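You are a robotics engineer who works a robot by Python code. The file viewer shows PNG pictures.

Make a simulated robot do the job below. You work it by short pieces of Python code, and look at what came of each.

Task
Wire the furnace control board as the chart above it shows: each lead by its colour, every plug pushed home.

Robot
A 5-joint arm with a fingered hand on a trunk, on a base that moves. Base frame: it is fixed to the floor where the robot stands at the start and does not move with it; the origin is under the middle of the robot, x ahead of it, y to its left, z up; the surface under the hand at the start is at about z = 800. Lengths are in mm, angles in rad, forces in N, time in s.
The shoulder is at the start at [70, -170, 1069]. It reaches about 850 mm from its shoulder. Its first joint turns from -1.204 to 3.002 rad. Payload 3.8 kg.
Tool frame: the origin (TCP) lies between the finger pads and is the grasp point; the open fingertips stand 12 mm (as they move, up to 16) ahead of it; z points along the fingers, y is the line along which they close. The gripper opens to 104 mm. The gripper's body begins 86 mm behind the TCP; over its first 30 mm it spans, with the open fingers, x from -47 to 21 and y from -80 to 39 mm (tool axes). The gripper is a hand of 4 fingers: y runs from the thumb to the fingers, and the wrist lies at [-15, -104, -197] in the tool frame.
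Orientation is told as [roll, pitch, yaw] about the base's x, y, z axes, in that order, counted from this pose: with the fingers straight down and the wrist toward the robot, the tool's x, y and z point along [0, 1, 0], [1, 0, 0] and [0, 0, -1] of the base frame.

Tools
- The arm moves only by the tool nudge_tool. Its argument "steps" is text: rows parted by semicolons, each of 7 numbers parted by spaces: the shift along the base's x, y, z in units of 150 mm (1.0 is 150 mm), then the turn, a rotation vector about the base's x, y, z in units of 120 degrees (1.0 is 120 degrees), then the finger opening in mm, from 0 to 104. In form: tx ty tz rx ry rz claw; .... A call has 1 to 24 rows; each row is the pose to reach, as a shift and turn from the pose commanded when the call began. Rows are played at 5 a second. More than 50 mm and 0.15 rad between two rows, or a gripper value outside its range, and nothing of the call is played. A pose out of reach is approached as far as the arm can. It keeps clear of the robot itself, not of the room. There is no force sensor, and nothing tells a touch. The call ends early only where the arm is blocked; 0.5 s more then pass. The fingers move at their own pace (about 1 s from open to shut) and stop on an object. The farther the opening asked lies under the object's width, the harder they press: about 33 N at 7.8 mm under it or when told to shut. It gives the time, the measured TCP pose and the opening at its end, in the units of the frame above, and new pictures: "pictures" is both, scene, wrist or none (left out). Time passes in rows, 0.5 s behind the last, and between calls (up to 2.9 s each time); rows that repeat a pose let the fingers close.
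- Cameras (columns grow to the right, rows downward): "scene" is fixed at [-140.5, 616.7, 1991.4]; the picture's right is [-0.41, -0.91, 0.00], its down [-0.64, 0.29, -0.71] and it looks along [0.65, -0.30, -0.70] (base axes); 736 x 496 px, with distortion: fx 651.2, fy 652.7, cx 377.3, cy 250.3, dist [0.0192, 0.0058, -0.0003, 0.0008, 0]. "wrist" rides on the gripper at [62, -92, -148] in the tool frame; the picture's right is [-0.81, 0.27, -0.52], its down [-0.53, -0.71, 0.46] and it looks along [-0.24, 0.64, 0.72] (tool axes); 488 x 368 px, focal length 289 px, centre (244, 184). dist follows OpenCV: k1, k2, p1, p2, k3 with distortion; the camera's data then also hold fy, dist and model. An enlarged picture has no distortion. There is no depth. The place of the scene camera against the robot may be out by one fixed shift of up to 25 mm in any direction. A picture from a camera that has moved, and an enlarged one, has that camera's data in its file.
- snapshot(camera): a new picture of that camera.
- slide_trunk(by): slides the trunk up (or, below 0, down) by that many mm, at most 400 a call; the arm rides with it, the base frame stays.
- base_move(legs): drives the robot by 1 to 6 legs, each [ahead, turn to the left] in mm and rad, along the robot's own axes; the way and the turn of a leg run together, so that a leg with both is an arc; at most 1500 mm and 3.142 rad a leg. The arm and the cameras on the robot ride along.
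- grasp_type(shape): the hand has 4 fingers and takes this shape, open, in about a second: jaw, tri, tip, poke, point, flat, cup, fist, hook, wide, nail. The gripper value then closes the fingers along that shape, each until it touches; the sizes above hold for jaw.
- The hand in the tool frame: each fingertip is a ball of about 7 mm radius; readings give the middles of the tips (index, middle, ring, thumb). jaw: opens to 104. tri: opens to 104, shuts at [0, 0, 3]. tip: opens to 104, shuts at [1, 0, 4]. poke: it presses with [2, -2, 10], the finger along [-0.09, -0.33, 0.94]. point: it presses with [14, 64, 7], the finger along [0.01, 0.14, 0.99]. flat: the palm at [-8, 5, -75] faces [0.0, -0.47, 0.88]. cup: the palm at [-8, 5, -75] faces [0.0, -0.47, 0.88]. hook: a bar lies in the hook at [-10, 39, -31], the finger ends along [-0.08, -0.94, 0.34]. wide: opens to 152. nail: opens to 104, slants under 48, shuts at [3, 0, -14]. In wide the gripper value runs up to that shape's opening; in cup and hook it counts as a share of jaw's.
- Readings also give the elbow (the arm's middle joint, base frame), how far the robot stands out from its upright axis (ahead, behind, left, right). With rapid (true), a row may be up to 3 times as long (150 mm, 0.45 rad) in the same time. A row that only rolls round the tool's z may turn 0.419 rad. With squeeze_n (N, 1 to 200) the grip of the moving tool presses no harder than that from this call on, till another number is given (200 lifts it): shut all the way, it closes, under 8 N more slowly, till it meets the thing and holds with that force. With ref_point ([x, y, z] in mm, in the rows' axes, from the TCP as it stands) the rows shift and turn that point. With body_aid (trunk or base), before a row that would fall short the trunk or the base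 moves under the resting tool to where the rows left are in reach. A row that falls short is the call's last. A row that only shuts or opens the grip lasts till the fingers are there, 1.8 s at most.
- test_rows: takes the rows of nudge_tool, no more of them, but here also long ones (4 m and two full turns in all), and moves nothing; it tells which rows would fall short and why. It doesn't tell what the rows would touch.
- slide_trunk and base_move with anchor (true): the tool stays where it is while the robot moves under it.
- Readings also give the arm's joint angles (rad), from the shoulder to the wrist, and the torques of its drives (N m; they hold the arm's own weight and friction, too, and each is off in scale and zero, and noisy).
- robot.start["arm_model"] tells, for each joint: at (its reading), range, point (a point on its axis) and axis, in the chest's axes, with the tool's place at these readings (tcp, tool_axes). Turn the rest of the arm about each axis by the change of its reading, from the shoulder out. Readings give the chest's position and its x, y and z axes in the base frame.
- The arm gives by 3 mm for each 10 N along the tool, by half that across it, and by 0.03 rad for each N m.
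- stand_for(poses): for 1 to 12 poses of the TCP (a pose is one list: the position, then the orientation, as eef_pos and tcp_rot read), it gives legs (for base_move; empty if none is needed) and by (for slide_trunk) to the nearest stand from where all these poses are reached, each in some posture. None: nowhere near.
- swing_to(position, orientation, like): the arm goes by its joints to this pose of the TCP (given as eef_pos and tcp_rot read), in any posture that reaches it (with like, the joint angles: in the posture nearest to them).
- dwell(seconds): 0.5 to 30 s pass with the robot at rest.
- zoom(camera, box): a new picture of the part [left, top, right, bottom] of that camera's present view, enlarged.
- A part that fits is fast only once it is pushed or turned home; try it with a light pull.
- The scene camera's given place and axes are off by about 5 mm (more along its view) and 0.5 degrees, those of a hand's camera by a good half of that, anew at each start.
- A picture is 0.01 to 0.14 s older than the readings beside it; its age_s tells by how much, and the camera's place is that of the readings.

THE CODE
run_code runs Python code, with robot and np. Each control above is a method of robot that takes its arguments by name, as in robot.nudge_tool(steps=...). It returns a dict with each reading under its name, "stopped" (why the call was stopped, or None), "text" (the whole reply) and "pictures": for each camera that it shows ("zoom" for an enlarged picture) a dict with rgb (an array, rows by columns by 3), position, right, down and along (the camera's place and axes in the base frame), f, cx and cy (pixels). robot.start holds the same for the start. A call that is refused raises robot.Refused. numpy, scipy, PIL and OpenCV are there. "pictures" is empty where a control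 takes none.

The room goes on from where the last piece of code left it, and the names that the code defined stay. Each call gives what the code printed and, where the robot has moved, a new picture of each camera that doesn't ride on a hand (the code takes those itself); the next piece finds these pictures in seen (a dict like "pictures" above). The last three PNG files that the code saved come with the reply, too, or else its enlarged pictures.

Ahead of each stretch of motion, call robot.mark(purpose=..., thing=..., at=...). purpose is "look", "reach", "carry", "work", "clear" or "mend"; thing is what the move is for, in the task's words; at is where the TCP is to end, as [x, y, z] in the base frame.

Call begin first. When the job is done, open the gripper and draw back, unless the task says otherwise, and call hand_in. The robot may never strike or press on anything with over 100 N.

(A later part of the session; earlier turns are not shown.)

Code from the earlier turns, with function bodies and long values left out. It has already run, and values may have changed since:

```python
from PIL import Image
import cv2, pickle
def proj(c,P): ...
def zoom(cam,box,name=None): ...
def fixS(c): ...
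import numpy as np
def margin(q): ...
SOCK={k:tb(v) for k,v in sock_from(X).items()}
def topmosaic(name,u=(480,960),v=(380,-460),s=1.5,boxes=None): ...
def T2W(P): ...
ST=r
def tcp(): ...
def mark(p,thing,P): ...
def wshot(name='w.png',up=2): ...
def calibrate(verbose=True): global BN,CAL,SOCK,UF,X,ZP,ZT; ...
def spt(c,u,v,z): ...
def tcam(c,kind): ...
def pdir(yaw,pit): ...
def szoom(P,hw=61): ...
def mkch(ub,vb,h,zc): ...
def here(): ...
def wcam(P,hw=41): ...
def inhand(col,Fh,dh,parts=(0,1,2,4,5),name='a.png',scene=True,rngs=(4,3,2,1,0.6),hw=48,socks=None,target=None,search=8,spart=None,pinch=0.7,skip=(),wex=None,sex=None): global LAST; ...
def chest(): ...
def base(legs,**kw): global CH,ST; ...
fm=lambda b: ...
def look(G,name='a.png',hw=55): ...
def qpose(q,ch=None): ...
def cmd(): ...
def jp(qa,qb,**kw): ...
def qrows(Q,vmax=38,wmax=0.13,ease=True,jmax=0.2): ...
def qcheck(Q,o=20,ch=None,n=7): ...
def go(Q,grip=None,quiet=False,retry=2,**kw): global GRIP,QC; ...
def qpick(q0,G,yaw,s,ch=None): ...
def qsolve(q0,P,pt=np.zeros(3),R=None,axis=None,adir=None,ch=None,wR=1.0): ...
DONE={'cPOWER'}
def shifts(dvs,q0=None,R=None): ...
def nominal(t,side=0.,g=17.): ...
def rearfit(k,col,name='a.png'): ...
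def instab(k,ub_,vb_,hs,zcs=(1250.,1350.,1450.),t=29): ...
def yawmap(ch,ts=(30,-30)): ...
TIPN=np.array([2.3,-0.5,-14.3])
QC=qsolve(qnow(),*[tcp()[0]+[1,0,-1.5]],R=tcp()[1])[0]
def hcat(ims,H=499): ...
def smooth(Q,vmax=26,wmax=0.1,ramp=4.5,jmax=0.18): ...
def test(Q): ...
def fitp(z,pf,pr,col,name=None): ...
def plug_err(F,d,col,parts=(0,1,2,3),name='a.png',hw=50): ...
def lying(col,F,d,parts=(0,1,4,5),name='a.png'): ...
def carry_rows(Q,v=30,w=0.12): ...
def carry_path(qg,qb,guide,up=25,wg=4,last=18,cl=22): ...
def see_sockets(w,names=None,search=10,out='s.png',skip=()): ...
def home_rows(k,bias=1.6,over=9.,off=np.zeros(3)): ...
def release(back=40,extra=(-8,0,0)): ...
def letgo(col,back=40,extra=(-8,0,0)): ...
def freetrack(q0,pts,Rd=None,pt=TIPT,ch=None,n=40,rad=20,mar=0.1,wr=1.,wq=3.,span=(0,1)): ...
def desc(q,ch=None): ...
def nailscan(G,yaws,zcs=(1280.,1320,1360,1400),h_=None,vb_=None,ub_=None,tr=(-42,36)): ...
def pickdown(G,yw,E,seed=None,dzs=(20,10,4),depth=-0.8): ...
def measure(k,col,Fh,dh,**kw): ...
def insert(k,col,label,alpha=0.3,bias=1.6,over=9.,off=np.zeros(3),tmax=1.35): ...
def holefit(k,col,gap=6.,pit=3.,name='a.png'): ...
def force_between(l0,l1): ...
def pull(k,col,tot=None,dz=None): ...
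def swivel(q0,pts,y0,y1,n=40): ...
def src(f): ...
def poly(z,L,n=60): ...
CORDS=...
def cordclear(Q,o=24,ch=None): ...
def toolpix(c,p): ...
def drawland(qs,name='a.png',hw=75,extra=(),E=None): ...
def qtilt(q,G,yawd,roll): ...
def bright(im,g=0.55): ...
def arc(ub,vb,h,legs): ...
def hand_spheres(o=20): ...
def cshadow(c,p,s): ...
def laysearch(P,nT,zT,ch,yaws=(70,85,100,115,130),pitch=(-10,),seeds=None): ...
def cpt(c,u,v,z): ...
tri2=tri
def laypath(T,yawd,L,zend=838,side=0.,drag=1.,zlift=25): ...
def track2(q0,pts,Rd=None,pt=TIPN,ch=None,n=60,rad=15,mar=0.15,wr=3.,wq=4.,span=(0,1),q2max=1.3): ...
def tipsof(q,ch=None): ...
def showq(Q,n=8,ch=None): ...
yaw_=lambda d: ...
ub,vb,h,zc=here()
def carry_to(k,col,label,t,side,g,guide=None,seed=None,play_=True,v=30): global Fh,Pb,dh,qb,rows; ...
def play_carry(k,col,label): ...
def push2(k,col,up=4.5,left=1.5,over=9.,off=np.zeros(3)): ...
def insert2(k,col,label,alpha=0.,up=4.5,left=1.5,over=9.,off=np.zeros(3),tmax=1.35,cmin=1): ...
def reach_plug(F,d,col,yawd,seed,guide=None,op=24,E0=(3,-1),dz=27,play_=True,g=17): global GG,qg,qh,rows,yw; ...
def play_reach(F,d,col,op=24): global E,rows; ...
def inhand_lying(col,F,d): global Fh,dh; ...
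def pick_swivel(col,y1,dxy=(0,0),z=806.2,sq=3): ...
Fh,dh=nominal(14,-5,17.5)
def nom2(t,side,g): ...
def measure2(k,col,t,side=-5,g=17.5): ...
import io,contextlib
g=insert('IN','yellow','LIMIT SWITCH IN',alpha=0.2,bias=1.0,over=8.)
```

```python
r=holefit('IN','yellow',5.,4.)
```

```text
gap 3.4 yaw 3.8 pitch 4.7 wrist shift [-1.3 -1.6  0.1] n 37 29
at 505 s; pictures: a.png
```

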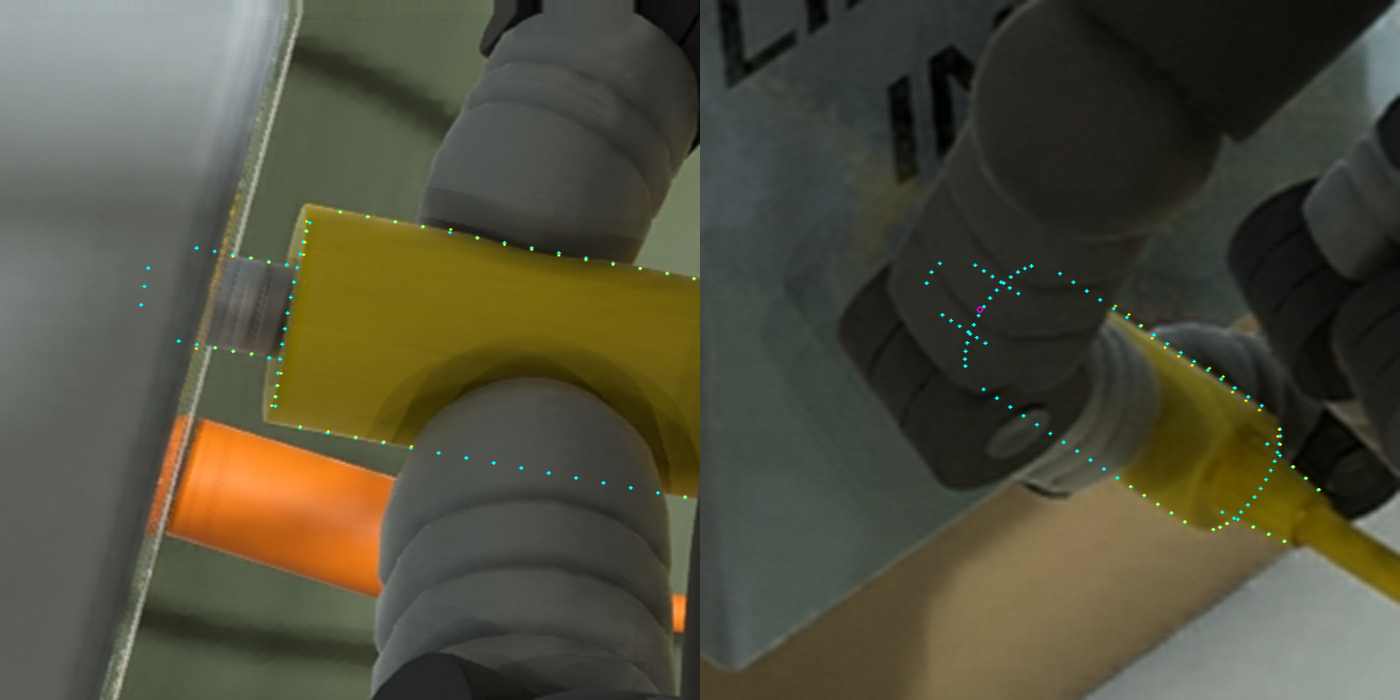

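```python
rows=shifts([[0,1,1.1],[0.2,2,2.2],[0.5,2.9,3.1],[1,3.3,3.5]])
mark('work','push yellow plug home in LIMIT SWITCH IN',qpose(rows[-1])[0])
go(rows,0,squeeze_n=33); print('torque',ST['joint torques'][5]); look(SOCK['IN']-BN*8,hw=45,name='b.png'); g=rearfit('IN','yellow')[0]
```

```text
t 506.0 tcp [ 922.5  -37.4 1003.5] open 7.1 q [ 0.93  0.1   0.94 -1.66  2.04] meas-cmd [-7.4 -0.5 -2.7] [-0.  2. -3.] dq 0.03
torque 3.02
IN front face - socket [ 0.72 -0.25  0.17] n 31
at 506 s; pictures: scene, b.png, a.png
```

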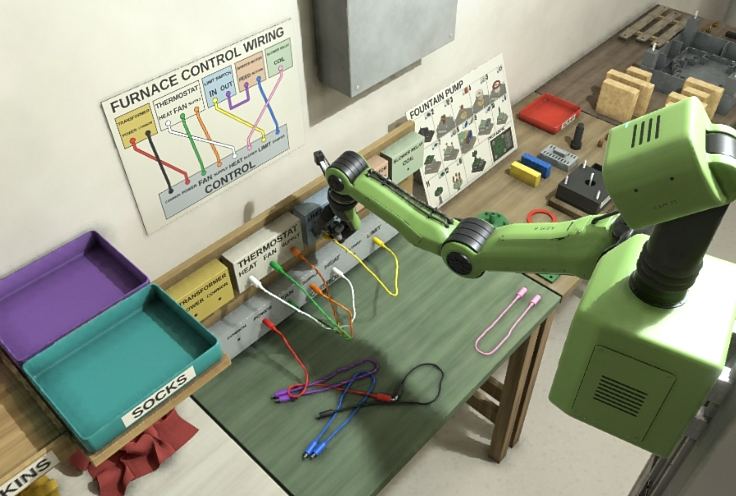

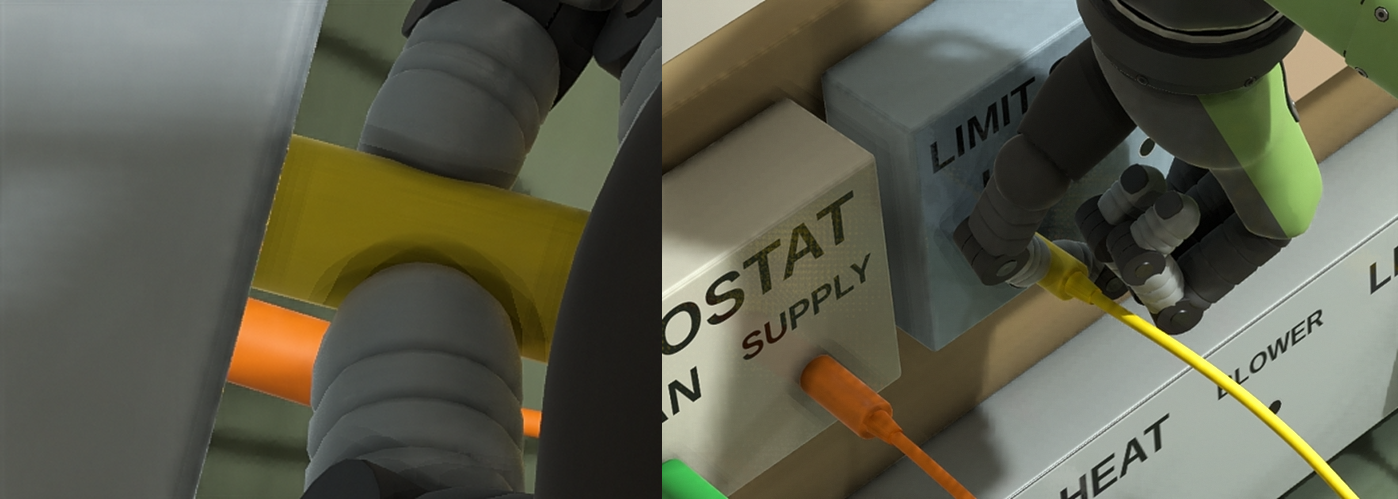

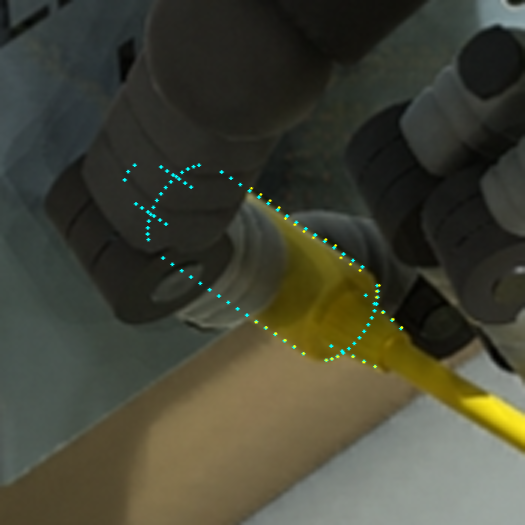

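```python
def finish(k,col,tq0,back=42,extra=(-20,0,0)):
    e=tcp()[0]-cmd()[0]; tot=float(np.clip(-e@BN+4.5,8,17)); rows=shifts([-BN*x+np.array([0,min(0,e[1]-1.5)*0.8,min(0,e[2]+0.3)])*min(1,1.3*x/tot) for x in (tot*0.3,tot*0.58,tot*0.8,tot)])
    mark('work',f'light pull on the {col} plug',qpose(rows[-1])[0]); go(rows,0,squeeze_n=9); tq=ST['joint torques'][5]; g=rearfit(k,col,'c.png')[0]; print('pull torque change',round(tq-tq0,2))
    if g>-0.8 and tq-tq0<-0.45:
        DONE.add(k); letgo(col,back,extra); rearfit(k,col,'b.png'); return True
if finish('IN','yellow',0.8): im=topmosaic('top.png')
```

```text
t 507.3 tcp [ 918.8  -37.2 1003.6] open 6.8 q [ 0.9   0.1   1.01 -1.68  2.04] meas-cmd [ 0.8  1.4 -0.2] [ 3. -7. -1.] dq 0.009
IN front face - socket [ 1.49  0.05 -0.05] n 31
pull torque change -0.87
{'dev': (46, 1)} 0.1
t 509.5 tcp [ 883.   -59.1 1035.6] open 24.1 q [ 0.81  0.13  1.31 -1.9   2.04] meas-cmd [0.1 2.9 0.3] [ 3. -3. -2.] dq 0.007
IN front face - socket [ 0.85  0.13 -0.13] n 44
at 509 s; pictures: scene, c.png, b.png, top.png
```

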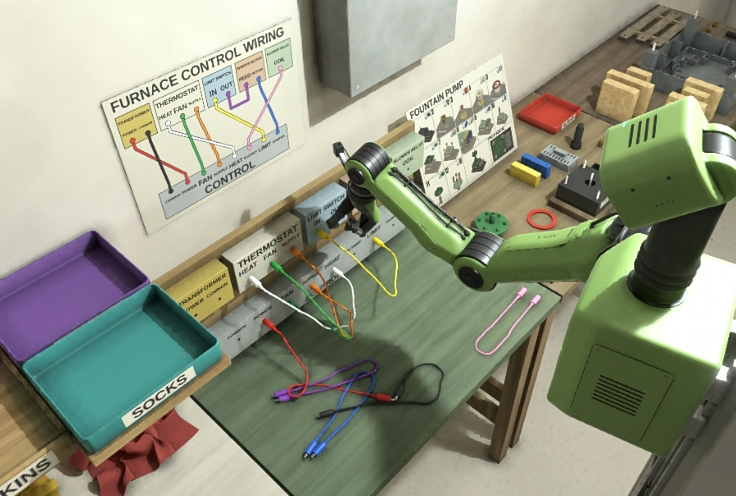

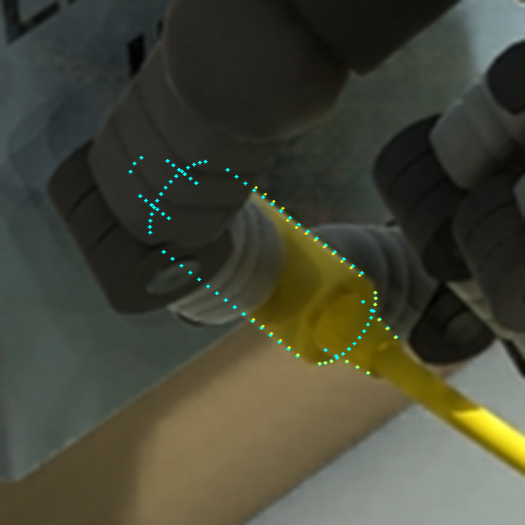

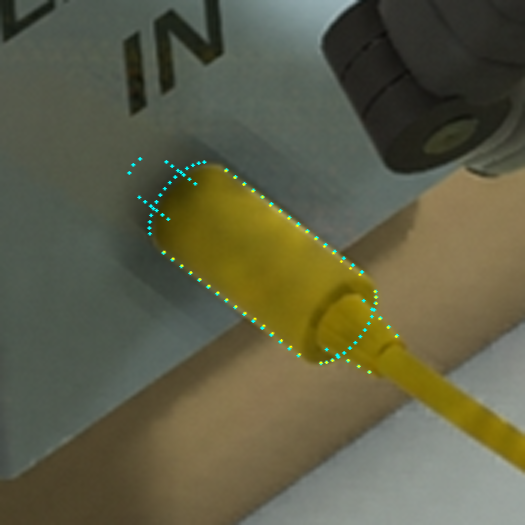

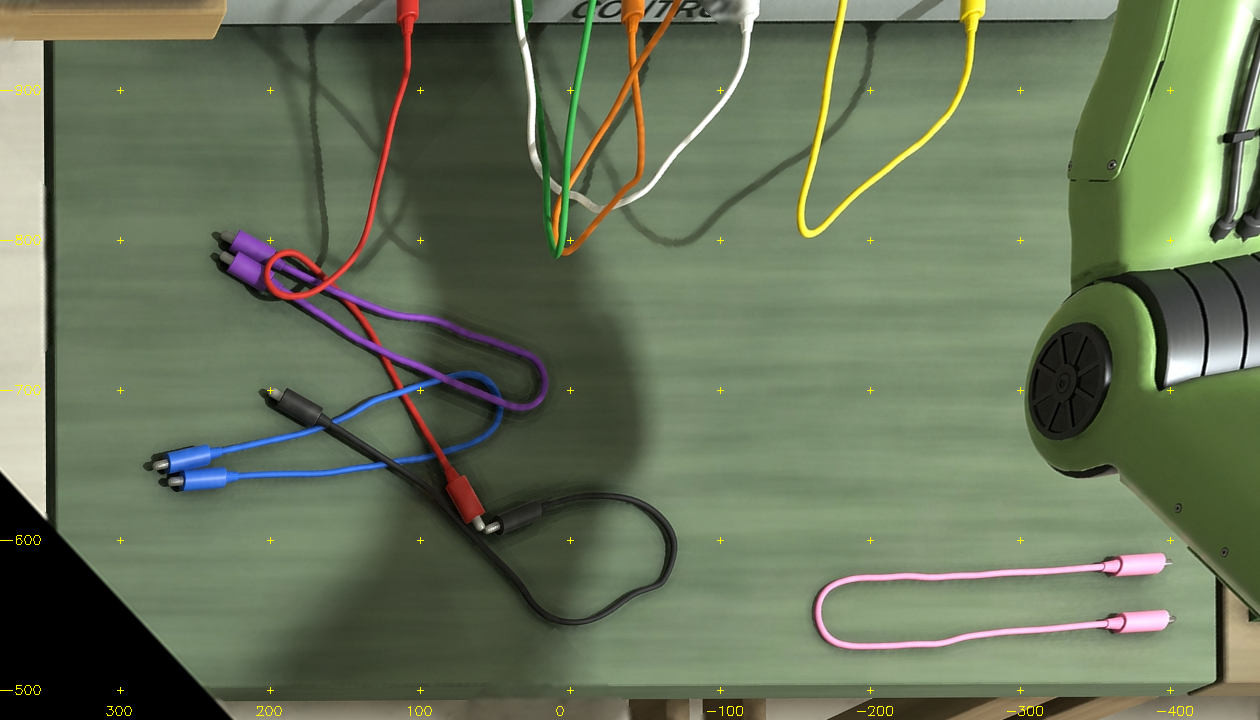

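```python
ZL=zoom('scene',[310,222,430,312]); Image.fromarray(ZL['rgb']).save('b.png')
ZB=zoom('scene',[340,352,424,416]); Image.fromarray(cv2.resize(bright(ZB['rgb'],0.65),None,fx=1.5,fy=1.5,interpolation=cv2.INTER_CUBIC)).save('a.png')
for k in ['cDAMPER','RETURN','cBLOWER','COIL','OUT','FEED']: instab(k,ub,vb,(18,21,24,27),zcs=(1330.,))
for hd in (20,23,26):
    print('h',hd); nailscan([665,61],[112,122],zcs=(1330.,1400),h_=hd,tr=(-42,42)); nailscan([705,16],[140],zcs=(1330.,1400),h_=hd,tr=(-45,42))
```

```text
cDAMPER  h18: r19 z1330 m0.39 v6 | h21: r16 z1330 m0.45 v5 | h24: r14 z1330 m0.49 v5 | h27: r11 z1330 m0.53 v1
RETURN   h18: r19 z1330 m0.41 v6 | h21: r15 z1330 m0.40 v5 | h24: r12 z1330 m0.38 v5 | h27: r9 z1330 m0.36 v2
cBLOWER  h18: r30 z1330 m0.46 v6 | h21: r28 z1330 m0.52 v6 | h24: r25 z1330 m0.57 v6 | h27: r23 z1330 m0.62 v5
COIL     h18: r9 z1330 m0.56 v5 | h21: r6 z1330 m0.55 v3 | h24: r2 z1330 m0.54 v-7 | h27: r-2 z1330 m0.53 v-18
OUT      h18: r32 z1330 m0.35 v6 | h21: r29 z1330 m0.32 v6 | h24: r27 z1330 m0.29 v6 | h27: r24 z1330 m0.27 v6
FEED     h18: r24 z1330 m0.37 v6 | h21: r21 z1330 m0.35 v6 | h24: r18 z1330 m0.33 v5 | h27: r15 z1330 m0.31 v5
h 20
  yaw112: z1330/t3a/m0.1/[-0.  -0.1  1.7 -1.  -0. ] z1400/t3a/m0.1/[-0.  -0.1  1.4 -0.8 -0. ]
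  yaw122: z1400/t-4a/m0.1/[ 0.  -0.1  1.4 -0.8 -0.3]
  yaw140: z1330/t-25a/m0.2/[-0.  -0.   1.7 -0.9 -0.7] z1400/t-25a/m0.2/[ 0.  -0.   1.4 -0.6 -0.7]
h 23
  yaw112: z1330/t3a/m0.1/[-0.1 -0.   1.7 -1.   0. ] z1400/t2a/m0.1/[-0.  -0.   1.4 -0.8  0. ]
  yaw122: z1330/t-4a/m0.1/[-0.  -0.   1.7 -1.  -0.2] z1400/t-5a/m0.1/[-0.  -0.   1.4 -0.8 -0.2]
  yaw140: z1330/t-25a/m0.2/[-0.   0.   1.7 -0.9 -0.6] z1400/t-25a/m0.2/[-0.   0.   1.4 -0.6 -0.6]
h 26
  yaw112: z1330/t2a/m0.2/[-0.1  0.   1.8 -1.   0.1] z1400/t2a/m0.2/[-0.1  0.   1.5 -0.8  0.1]
  yaw122: z1330/t-5a/m0.2/[-0.1  0.   1.7 -1.  -0.1] z1400/t-5a/m0.2/[-0.   0.   1.5 -0.8 -0.1]
  yaw140: z1330/t-25a/m0.3/[-0.1  0.1  1.7 -0.9 -0.5] z1400/t-25a/m0.3/[-0.   0.1  1.4 -0.6 -0.5]
at 509 s; pictures: b.png, a.png
```

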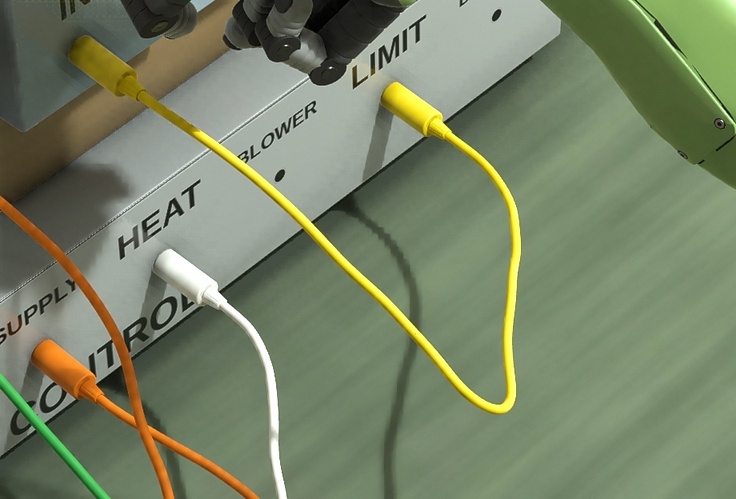

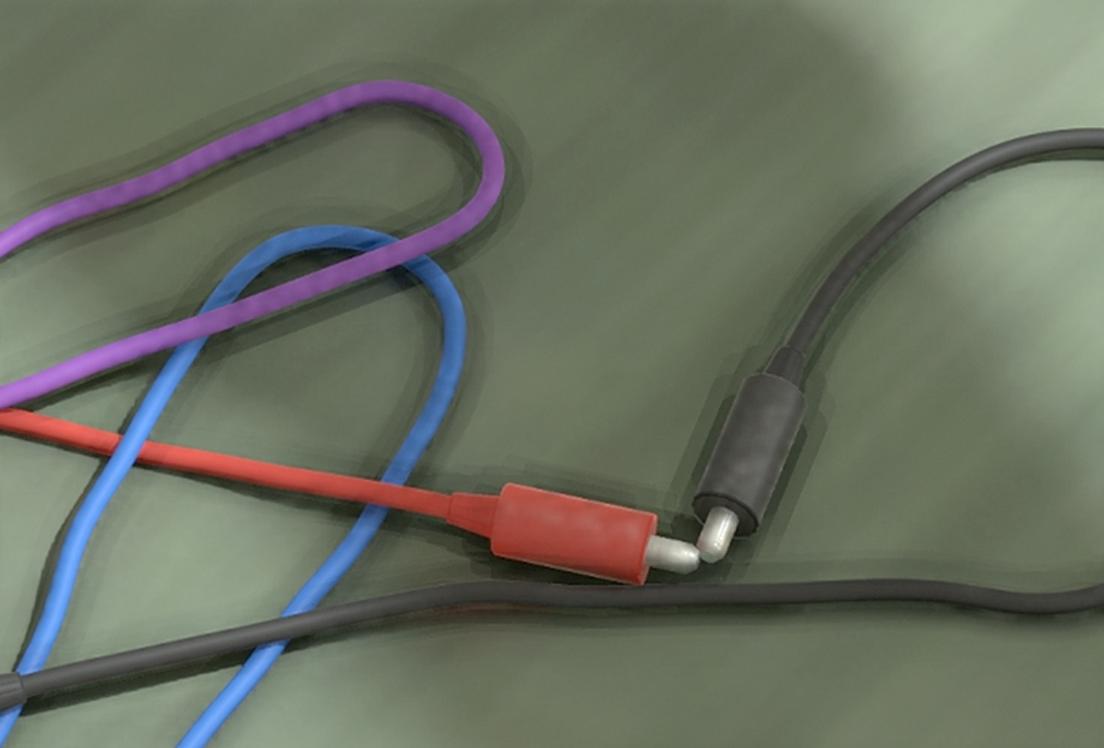

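```python
CORDS['yellow']=poly(ZL,[(75,48,1015),(140,97,1014),(200,135,1003),(290,205,965),(370,288,925),(440,365,890),(485,403,874),(508,403,868),(511,350,864),(515,260,862),(505,190,863),(450,135,865),(388,92,865)])
print(CORDS['yellow'][::6].round(0).astype(int).tolist(),np.linalg.norm(np.diff(CORDS['yellow'],axis=0),axis=1).sum())
BL=np.array([spt(ZB,p[0]/1.5,p[1]/1.5,802.8) for p in [(330,238),(385,245),(425,268),(450,305),(455,350),(440,400),(412,450),(385,495)]]); print(BL[:,:2].round(1).tolist())
d_=np.diff(BL[:,:2],axis=0); print(np.degrees(np.arctan2(d_[:,1],d_[:,0])).round(0))
def drawcand(z,cands,name='a.png',sc=1.5,g=0.65,zz=807.):
    im=cv2.resize(bright(z['rgb'],g),None,fx=sc,fy=sc,interpolation=cv2.INTER_CUBIC); zs=fixS(z)
    for (G,yawd,o),col in zip(cands,[(0,255,255),(255,255,0),(255,0,255)]):
        y=np.radians(yawd); n=np.array([np.sin(y),-np.cos(y),0])
        for a,r in ((o/2+7,7),(o/2+28,8),(-o/2-7,7),(-o/2-33,8)):
            C=np.r_[G[:2],zz]+n*a; cc=np.array([proj(zs,T2W(C+r*np.array([np.cos(x),np.sin(x),0]))) for x in np.linspace(0,6.283,24)])*sc
            cv2.polylines(im,[cc.astype(np.int32)],True,col,1,cv2.LINE_AA)
    Image.fromarray(im).save(name)
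drawcand(ZB,[(np.array([668,57.]),125,16),(np.array([673,51.]),140,16)])
```

```text
[[937, -45, 1015], [891, -47, 1011], [859, -65, 982], [834, -82, 947], [807, -96, 911], [777, -109, 878], [788, -144, 864], [819, -180, 862], [853, -212, 863], [898, -224, 865]] 462.1606270040445
[[705.9, 52.5], [697.3, 46.6], [688.2, 45.2], [679.2, 47.9], [671.6, 54.5], [666.1, 64.3], [662.5, 75.6], [659.4, 85.9]]
[-146. -171.  163.  139.  119.  108.  106.]
at 509 s; pictures: a.png
```

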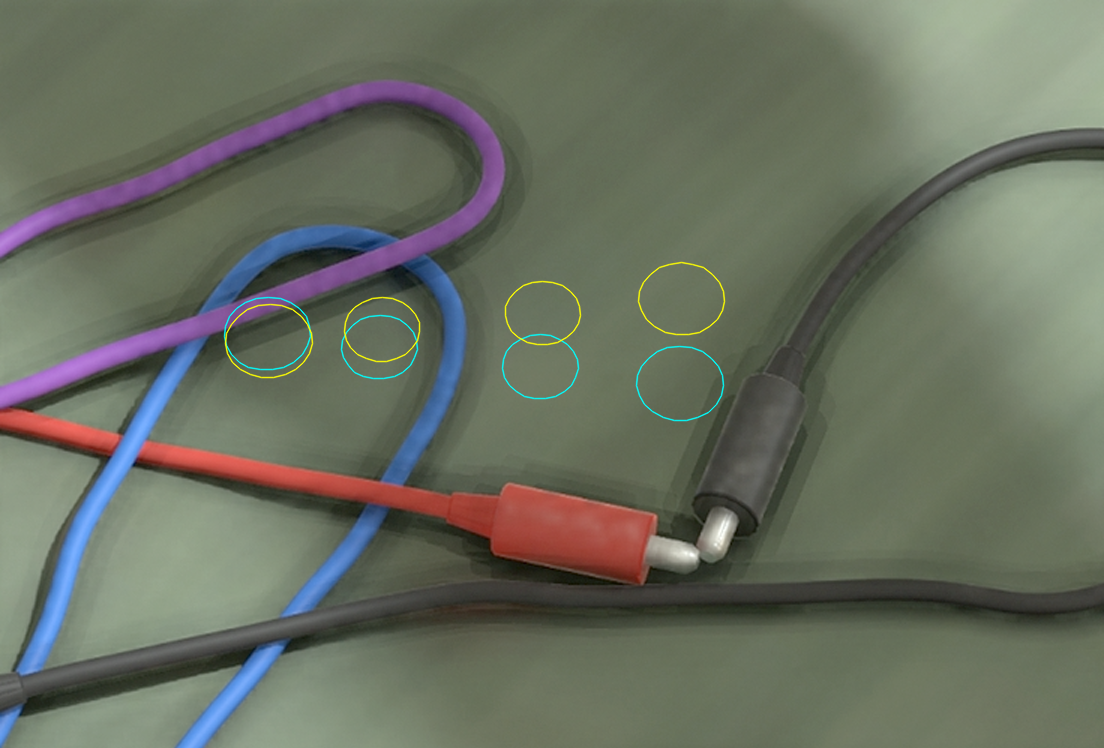

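```python
dh_=np.radians(10.); chB=mkch(ub,vb,h+dh_,zc)
GBl=np.array([669.5,57.3,805.]); qg,t=qpick(np.array([-0.05,0,1.7,-0.95,-0.35]),GBl+[2,-1,0],np.radians(132),1,chB); print(t,desc(qg,chB),margin(qg),cordclear(qg,16,chB))
qpre=qsolve(qg,qpose(qg,chB)[0]+[0,0,60],R=qpose(qg,chB)[1],ch=chB)[0]; print('pre, now',desc(qpre))
Q=jp(QC,qpre,guide=[np.array([800,-55,1030.]),np.array([710,-40,950.])],wg=2,o=24,cl=30); qcheck(Q,o=24); print(cordclear(Q[::2])); rows=qrows(Q,38,0.145); print(len(rows),test(rows[:24]))
for x in (0.3,0.6,1): print(cordclear(qpre,16,mkch(ub,vb,h+dh_*x,zc)))
```

```text
-12.5457781005818 [675.  53. 792.] xaz 132 t -13 ytilt 0 q [-0.05 -0.03  1.72 -0.99 -0.41] 0.14179094612729531 {'white': (82, 0), 'orange': (44, 0), 'green': (42, 0), 'yellow': (162, 0)}
pre, now [677. -34. 852.] xaz 122 t -12 ytilt 0 q [-0.03 -0.04  1.91 -1.2  -0.41]
margins [1.12 0.14 0.53 0.07 0.97] clear {'table': (57, 1), 'dev': (46, 1)} path [(882, -62, 1035), (834, -57, 1028), (788, -52, 1010), (749, -46, 981), (717, -41, 942), (694, -37, 899), (676, -34, 851)]
{'white': (75, 73), 'orange': (47, 79), 'green': (51, 79), 'yellow': (35, 1)}
19 ([], 'every row is in reach')
{'white': (83, 0), 'orange': (40, 0), 'green': (37, 0), 'yellow': (107, 0)}
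{'white': (88, 0), 'orange': (40, 0), 'green': (33, 0), 'yellow': (129, 0)}
{'white': (94, 0), 'orange': (45, 0), 'green': (37, 0), 'yellow': (161, 0)}
at 509 s; pictures: scene
```

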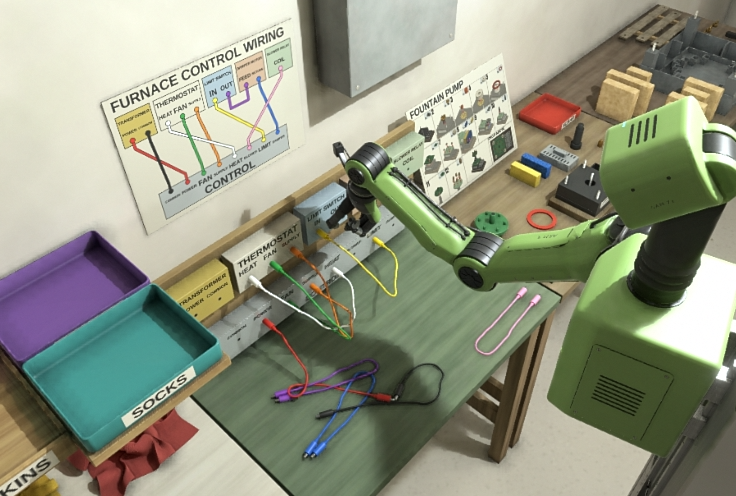

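```python
qpre=qsolve(qg,qpose(qg,chB)[0]+[0,0,36],R=qpose(qg,chB)[1],ch=chB)[0]
Q=jp(QC,qpre,guide=[np.array([800,-55,1030.]),np.array([705,-40,940.])],wg=2,o=24,cl=25); rows=qrows(Q,38,0.145); print(len(rows),test(rows[:24]),cordclear(Q[::2]))
mark('reach','blue lead',qpose(qg,chB)[0])
if go(rows,list(np.linspace(24,17,len(rows)).round(1)*0+17)): base([[0,dh_]])
ub,vb,h,zc=here(); print(ub,vb,np.degrees(h),zc,tipsof(QC).round(1))
Fr,dr,_=fitp(ZB,(652/1.5,548/1.5),(500/1.5,520/1.5),'red'); print(Fr.round(1),yaw_(dr))
```

```text
19 ([], 'every row is in reach') {'white': (66, 72), 'orange': (42, 76), 'green': (52, 76), 'yellow': (35, 1)}
t 513.7 tcp [674.  -31.9 826.3] open 15.8 q [-0.05 -0.04  1.84 -1.11 -0.41] meas-cmd [-2.8  2.4 -1.2] [ 2.  1. -1.] dq 0.007
t 514.9 stopped: None | tcp [674.088  53.527 827.   ] open 15.8 | q [-0.049 -0.038  1.836 -1.112 -0.41 ] | chest [ 178.505    1.616 1330.7  ] h 23.63
178.50466993797536 1.6164189848160402 23.627770099851286 1330.7 [671.   56.1 841.3]
F [614.925  63.924 807.579] yaw,pitch [-150.4   -0.2] [] sd [0.12 0.14 0.17] [0.5 0.6] n [53] rms 0.82
[614.9  63.9 807.6] -150.43805421065224
at 515 s; pictures: scene, 1109_zoom.png
```

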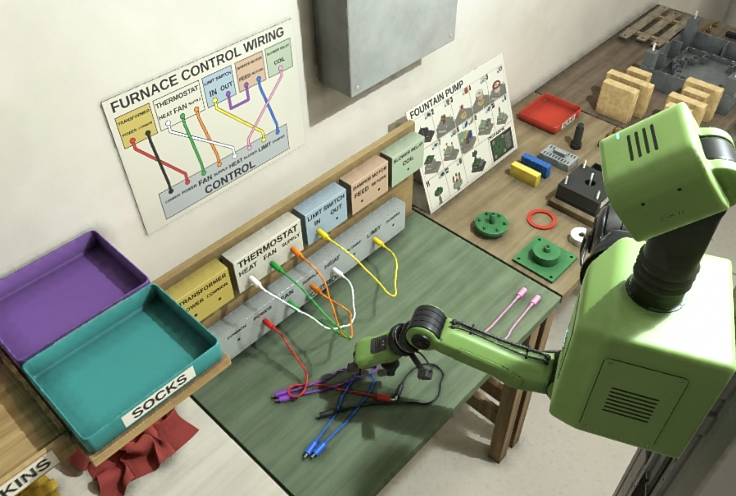

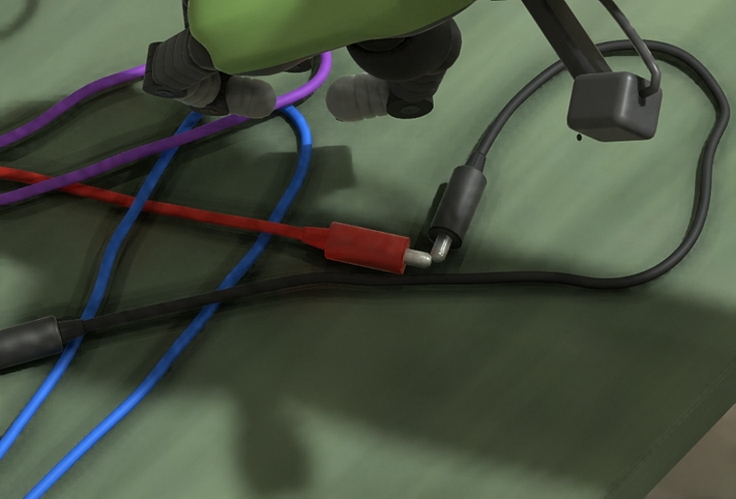

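```python
E=plug_err(Fr,dr,'red',name='b.png',hw=60); ee=E-(tcp()[0]-cmd()[0])
rows,t=pickdown(np.r_[GBl[:2],805.6],np.radians(132),E,dzs=(26,15,7,2))
drawland([rows[-1]],E=E-ee,extra=[p-ee for p in BL])
```

```text
F [614.446  63.774 807.71 ] yaw,pitch [-150.8    0.4] [] sd [0.07 0.06 0.16] [0.2 0.5] n [52] rms 1.01
reading error [0.4 0.2 0. ] true-cmd [-0.4  1.3 -0.8]
pick t -12.5
at 515 s; pictures: b.png, a.png
```

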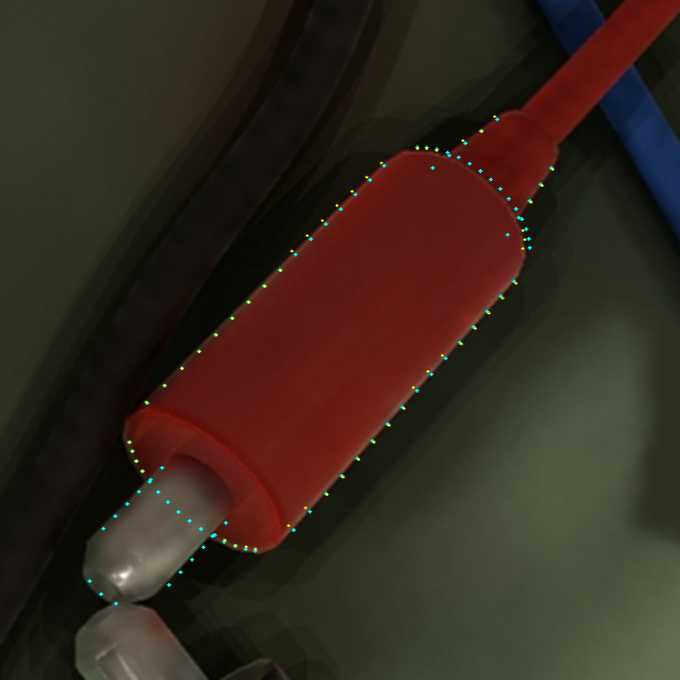

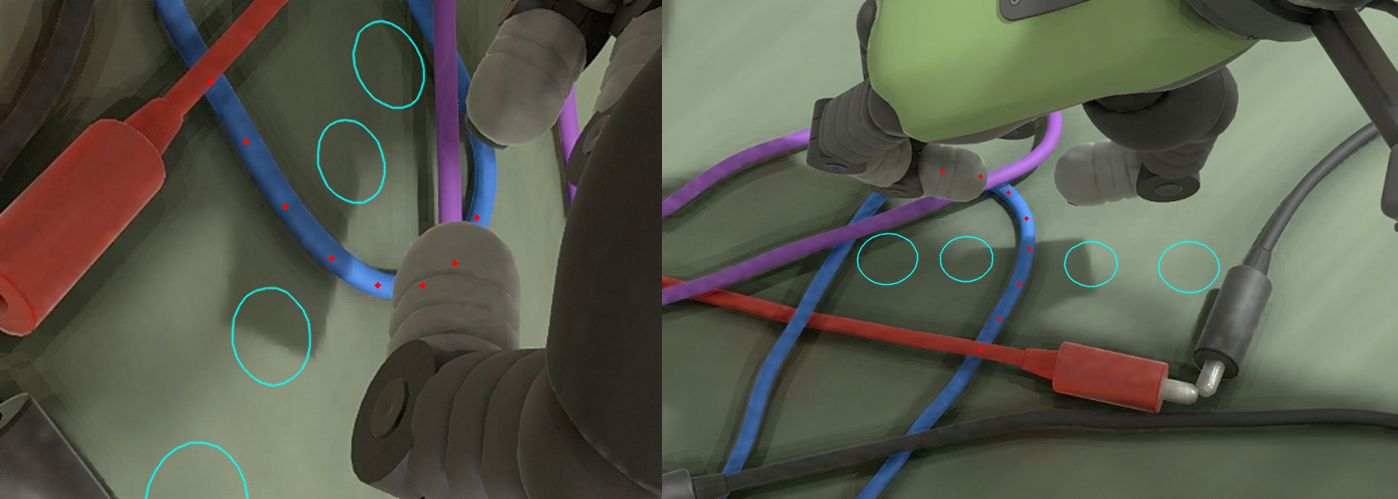

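```python
go(rows,17,quiet=True); go([QC]*3,0,squeeze_n=6); print(np.round(ST['fingertips'],1)[[0,3]],(tcp()[0]+tcp()[1]@TIPN).round(1))
mark('carry','blue lead',np.array([640,-340,835.]))
go(shifts([[0,0,6],[-1,0,14],[-8,0,21],[-20,2,27],[-30,5,36]]),0,squeeze_n=7)
Pm,Rm=tcp(); c=wcam(Pm+Rm@TIPN,70); cs=szoom(Pm+[0,50,-20],65)
Image.fromarray(hcat([bright(c['rgb'],0.7),bright(cs['rgb'],0.7)])).save('a.png')
```

```text
t 517.2 tcp [673.2  56.1 794. ] open 0.4 q [-0.05 -0.04  1.72 -0.99 -0.41] meas-cmd [-0.7  3.7  2.7] [ 8. -5. -4.] dq 0.005
[[  4.1   5.1 -14. ]
 [  3.4  -9.3 -14.8]] [669.2  59.6 807.5]
t 518.8 tcp [642.3  57.9 827.6] open 0.0 q [-0.13 -0.08  1.91 -1.1  -0.44] meas-cmd [-1.5  0.6  0.3] [ 0. -2.  2.] dq 0.006
at 519 s; pictures: scene, a.png
```

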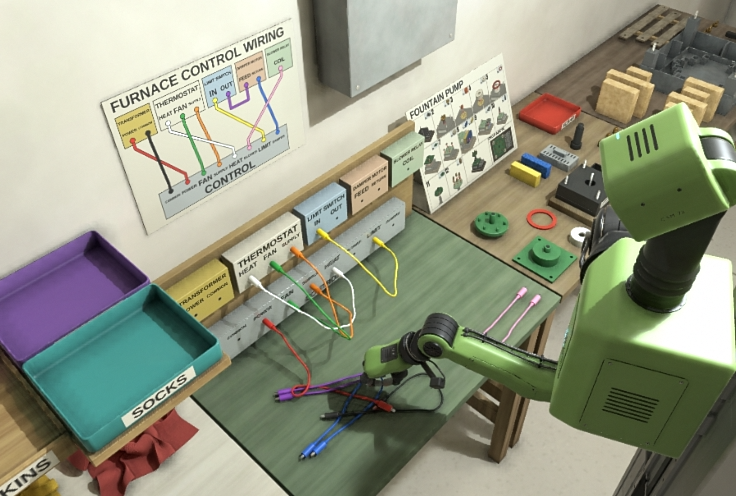

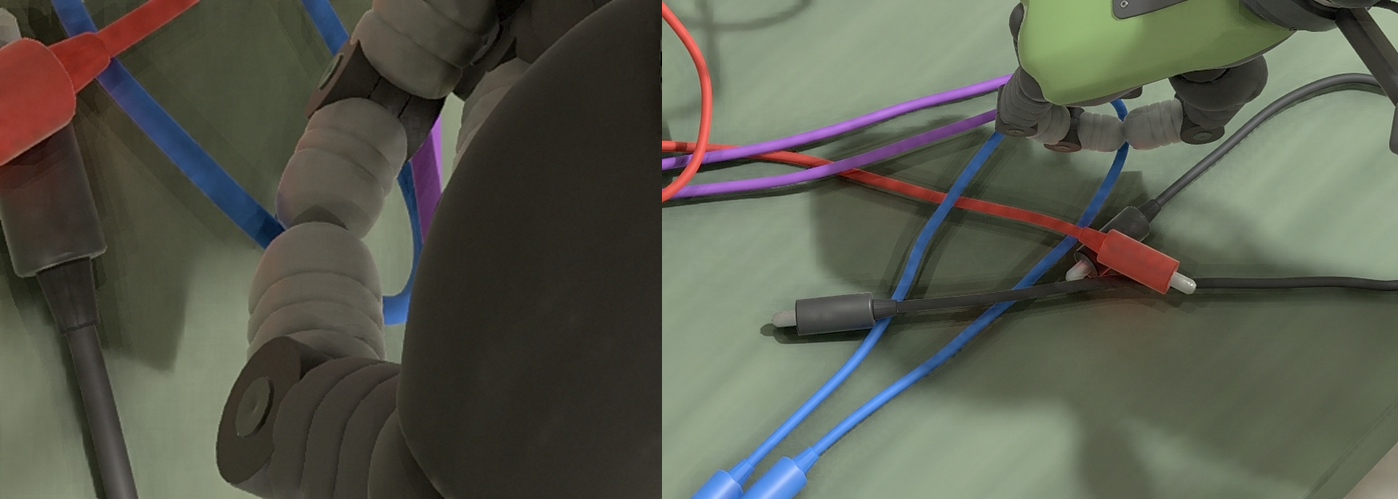

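```python
pts=[tipsof(QC)]+[np.array(p,float) for p in [(642,85,900),(655,110,970),(672,115,1030)]]
Q=track2(QC,pts,rad=40,wr=1.); showq(Q,5); print(margin(Q).min(),cordclear(Q[::4],0)); rows=smooth(Q,22,0.1,ramp=3); r=test(rows); print(len(rows),r)
if not r[0]:
    go(rows,0,squeeze_n=8)
    ZH=szoom(np.array([660,130,870.]),95); Image.fromarray(bright(ZH['rgb'],0.7)).save('a.png'); w=wshot('b.png')
```

```text
[640.  61. 841.] xaz 133 t -11 ytilt 1 q [-0.12 -0.08  1.91 -1.11 -0.44]
   [642.  79. 885.] xaz 132 t -10 ytilt 5 q [-0.12 -0.13  2.03 -1.17 -0.45]
   [648.  97. 933.] xaz 125 t 0 ytilt -2 q [ 0.05 -0.14  2.07 -1.52 -0.23]
   [658. 110. 981.] xaz 120 t 5 ytilt -10 q [ 0.26 -0.14  2.03 -1.83 -0.09]
   [ 672.  115. 1030.] xaz 117 t 7 ytilt -4 q [ 0.31 -0.14  2.13 -1.86 -0.01]
0.03603721096495496 {'white': (116, 0), 'orange': (68, 0), 'green': (62, 0), 'yellow': (178, 0)}
13 ([], 'every row is in reach')
t 522.2 tcp [ 671.6  114.6 1013.9] open 0.0 q [ 0.31 -0.14  2.13 -1.85 -0.01] meas-cmd [-0.3  0.3 -1.6] [ 2.  0. -1.] dq 0.006
at 523 s; pictures: scene, a.png, b.png
```

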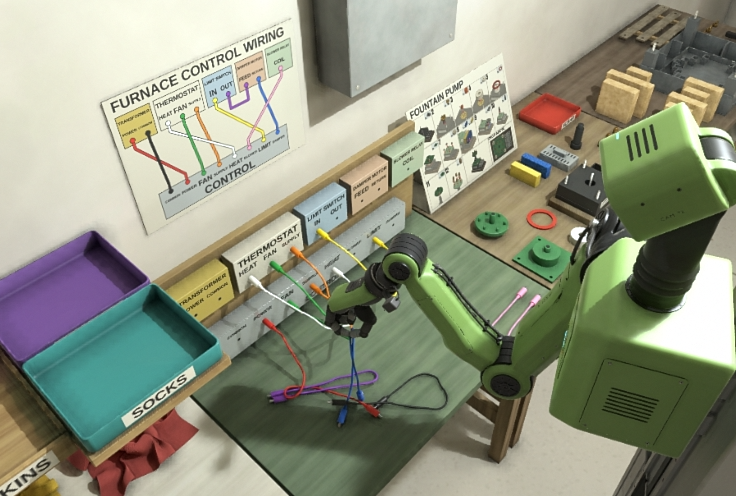

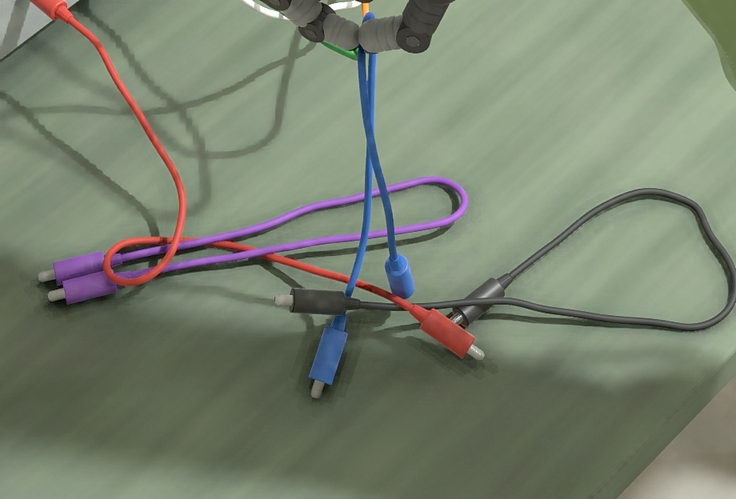

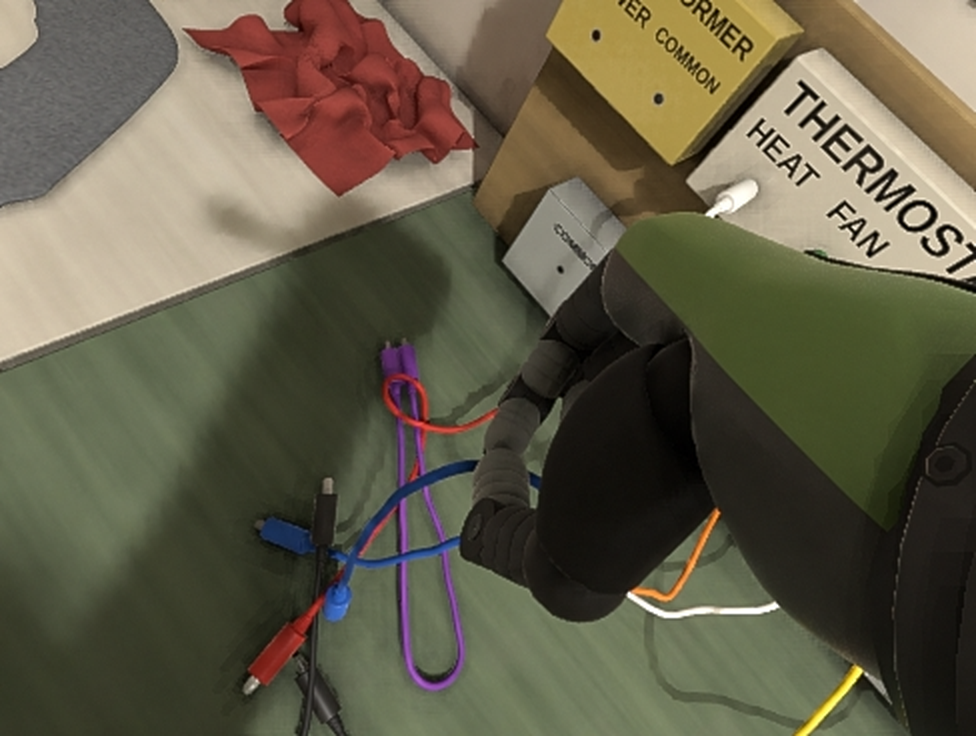

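```python
pts=[tipsof(QC)]+[np.array(p,float) for p in [(684,110,1075),(690,92,1118)]]
Q=track2(QC,pts,rad=30,wr=1.,n=30); showq(Q,3); print(margin(Q).min(),cordclear(Q[::4],0)); rows=smooth(Q,16,0.1,ramp=2.5); r=test(rows); print(len(rows),r)
if not r[0]:
    go(rows,0,squeeze_n=8)
    ZH=szoom(np.array([670,100,900.]),105); Image.fromarray(bright(ZH['rgb'],0.7)).save('a.png'); w=wshot('b.png')
```

```text
[ 672.  115. 1030.] xaz 115 t 8 ytilt -4 q [ 0.31 -0.14  2.13 -1.86  0.02]
   [ 683.  109. 1073.] xaz 115 t 7 ytilt 4 q [ 0.34 -0.12  2.23 -1.86  0.01]
   [ 690.   92. 1118.] xaz 115 t 5 ytilt 12 q [ 0.37 -0.08  2.34 -1.86  0.01]
0.03816375986322251 {'white': (160, 0), 'orange': (143, 0), 'green': (137, 0), 'yellow': (209, 0)}
9 ([], 'every row is in reach')
t 525.6 tcp [ 692.5   93.  1103. ] open 0.0 q [ 0.37 -0.09  2.35 -1.86  0.  ] meas-cmd [-1.2  0.5 -1. ] [-1.  4.  2.] dq 0.004
at 526 s; pictures: scene, a.png, b.png
```

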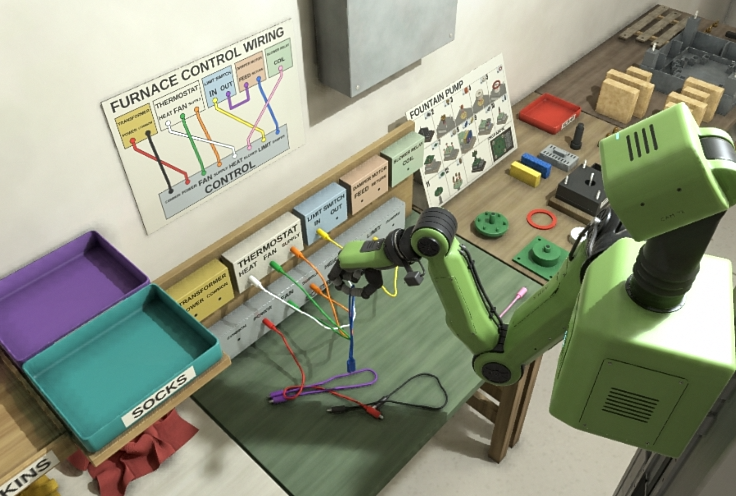

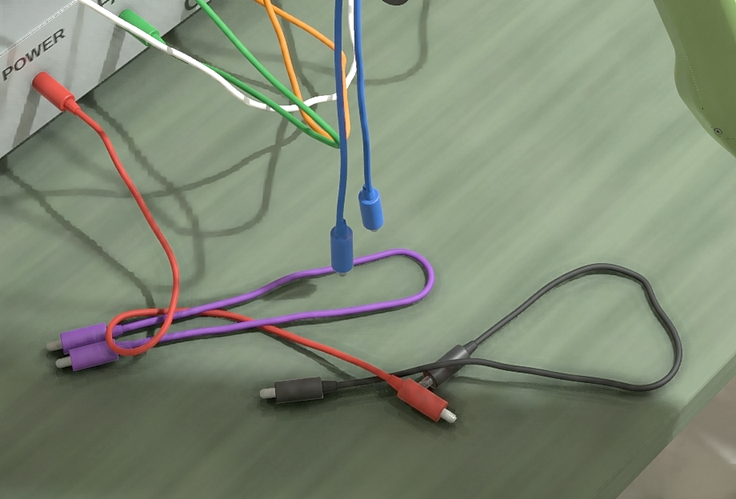

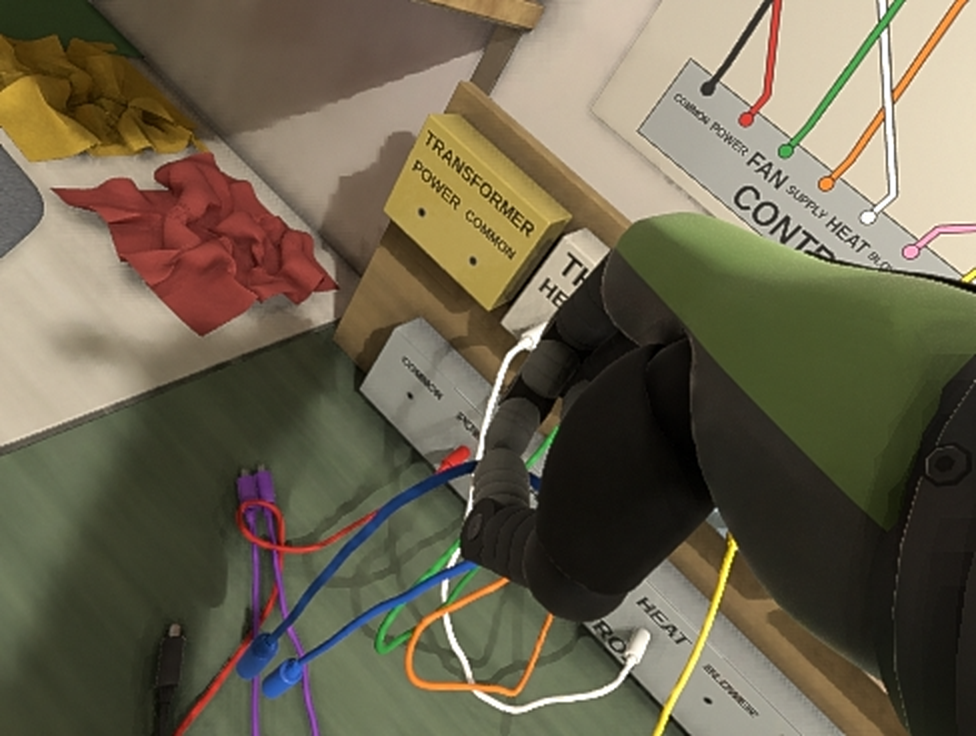

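```python
cw=tcam(w,'w'); tips=tcp()[0]+tcp()[1]@TIPN; print(tips.round(0))
print('long',tri2(ZH,(341,268),cw,(273/2,689/2),[700,90,860])); print('short',tri2(ZH,(373,224),cw,(248/2,670/2),[690,110,920]))
yawmap(chest(),ts=(35,20,0,-35))
```

```text
[ 689.   93. 1117.]
long (array([697.,  99., 855.]), np.float64(0.5))
short (array([659., 109., 947.]), np.float64(2.3))
              300        200        100          0       -100       -200       -300       -400
u850:      -/  -/  -/  -     81/ 95/  -/  -     72/ 85/110/151     63/ 73/ 97/141     54/ 61/ 82/132     45/ 47/ 66/121     34/ 32/ 47/110      -/  -/  -/ 97 
u750:      -/  -/  -/  -      -/  -/  -/  -     76/ 89/116/155     68/ 78/101/146     60/ 65/ 86/136     53/ 52/ 67/128     47/ 34/ 39/119      -/  -/  -/107 
u650:      -/  -/  -/  -      -/  -/  -/  -      -/  -/  -/  -     72/ 83/108/150     67/ 73/ 93/143     68/ 65/ 78/141     73/ 66/ 45/149      -/  -/  -/154 
u560:      -/  -/  -/  -      -/  -/  -/  -      -/  -/  -/  -     76/ 88/113/  -     75/ 82/102/149     83/ 85/ 97/157     92/102/  0/174      -/  -/ 42/ 31
at 526 s; pictures: none, as the robot has not moved
```

```python
dl=pdir(np.radians(72),0); nl=np.array([-dl[1],dl[0],0]); Tq=np.array([712,-91,0.])
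lay=[Tq-dl*x+nl*s+[0,0,z_] for x,s,z_ in [(0,0,1071),(28,0,1061),(52,3,1046),(76,9,1021),(92,15,1000),(105,19,979),(132,18,969),(158,16,954),(188,14,929),(218,12,890),(240,12,838)]]
pts=[tipsof(QC),np.array([694,20,1115.]),np.array([706,-60,1098.])]+lay
qe,te=qpick(np.array([-0.5,0.6,1.6,-0.8,0.5]),pts[-1],np.radians(104),1); print(desc(qe),te,margin(qe))
Q=track2(QC,pts,Rd=qpose(qe)[1],n=90,wr=4.,mar=0.13,span=(0,0.8)); showq(Q,12); print(margin(Q).min(),cordclear(Q[::4],0)); qcheck(Q,o=5)
```

```text
qpick residual 3.4832682512219004
[ 629. -318.  823.] xaz 104 t -7 ytilt -1 q [-0.88  1.2   1.82 -0.45  1.26] -6.783416877668959 0.2734364486634394
   [ 690.   92. 1118.] xaz 115 t 5 ytilt 12 q [ 0.37 -0.08  2.34 -1.86  0.01]
   [ 693.   43. 1116.] xaz 112 t -1 ytilt 13 q [ 0.34  0.05  2.41 -1.89  0.03]
   [ 698.   -4. 1110.] xaz 109 t -8 ytilt 12 q [ 0.3   0.19  2.44 -1.9   0.05]
   [ 705.  -52. 1099.] xaz 104 t -14 ytilt 10 q [ 0.25  0.33  2.44 -1.9   0.11]
   [ 710.  -91. 1072.] xaz 98 t -16 ytilt 7 q [ 0.18  0.45  2.39 -1.88  0.24]
   [ 696. -132. 1051.] xaz 95 t -21 ytilt 4 q [ 0.07  0.56  2.39 -1.88  0.31]
   [ 678. -163. 1017.] xaz 94 t -23 ytilt 3 q [-0.09  0.65  2.39 -1.78  0.43]
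   [ 661. -188.  980.] xaz 96 t -21 ytilt 7 q [-0.39  0.86  2.38 -1.45  0.73]
   [ 650. -230.  958.] xaz 98 t -19 ytilt 6 q [-0.72  1.27  2.32 -1.2   1.23]
   [ 640. -266.  927.] xaz 96 t -20 ytilt 2 q [-0.8   1.3   2.23 -1.14  1.3 ]
   [ 633. -295.  888.] xaz 98 t -18 ytilt -1 q [-0.87  1.3   2.08 -0.94  1.33]
   [ 626. -316.  838.] xaz 103 t -7 ytilt -1 q [-0.89  1.21  1.83 -0.47  1.29]
0.06700410561869008 {'white': (204, 0), 'orange': (169, 5), 'green': (183, 1), 'yellow': (148, 14)}
margins [0.23 0.09 0.07 0.11 1.65] clear {'table': (30, 0)} path [(693, 92, 1103), (700, 4, 1098), (713, -82, 1070), (689, -156, 1022), (659, -210, 959), (640, -280, 905), (627, -319, 824)]
at 526 s; pictures: none, as the robot has not moved
```

```python
i0=int(np.argmin([np.linalg.norm(tipsof(q)-[708,-72,1090]) for q in Q]))
r1=smooth(Q[:i0+1],26,0.1,ramp=4); r2=smooth(Q[i0:],22,0.11,ramp=2); print(len(r1),len(r2),test(r1))
go(r1,0,squeeze_n=8); print(test(r2[:24]))
ZH=szoom(np.array([690,-80,900.]),105); Image.fromarray(bright(ZH['rgb'],0.7)).save('a.png'); w=wshot('b.png')
```

```text
11 20 ([], 'every row is in reach')
t 531.7 tcp [ 710.5  -76.7 1073.4] open 0.0 q [ 0.21  0.39  2.42 -1.89  0.17] meas-cmd [-1.9  0.8 -0.8] [ 4.  4. -2.] dq 0.005
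([], 'every row is in reach')
at 532 s; pictures: scene, a.png, b.png
```

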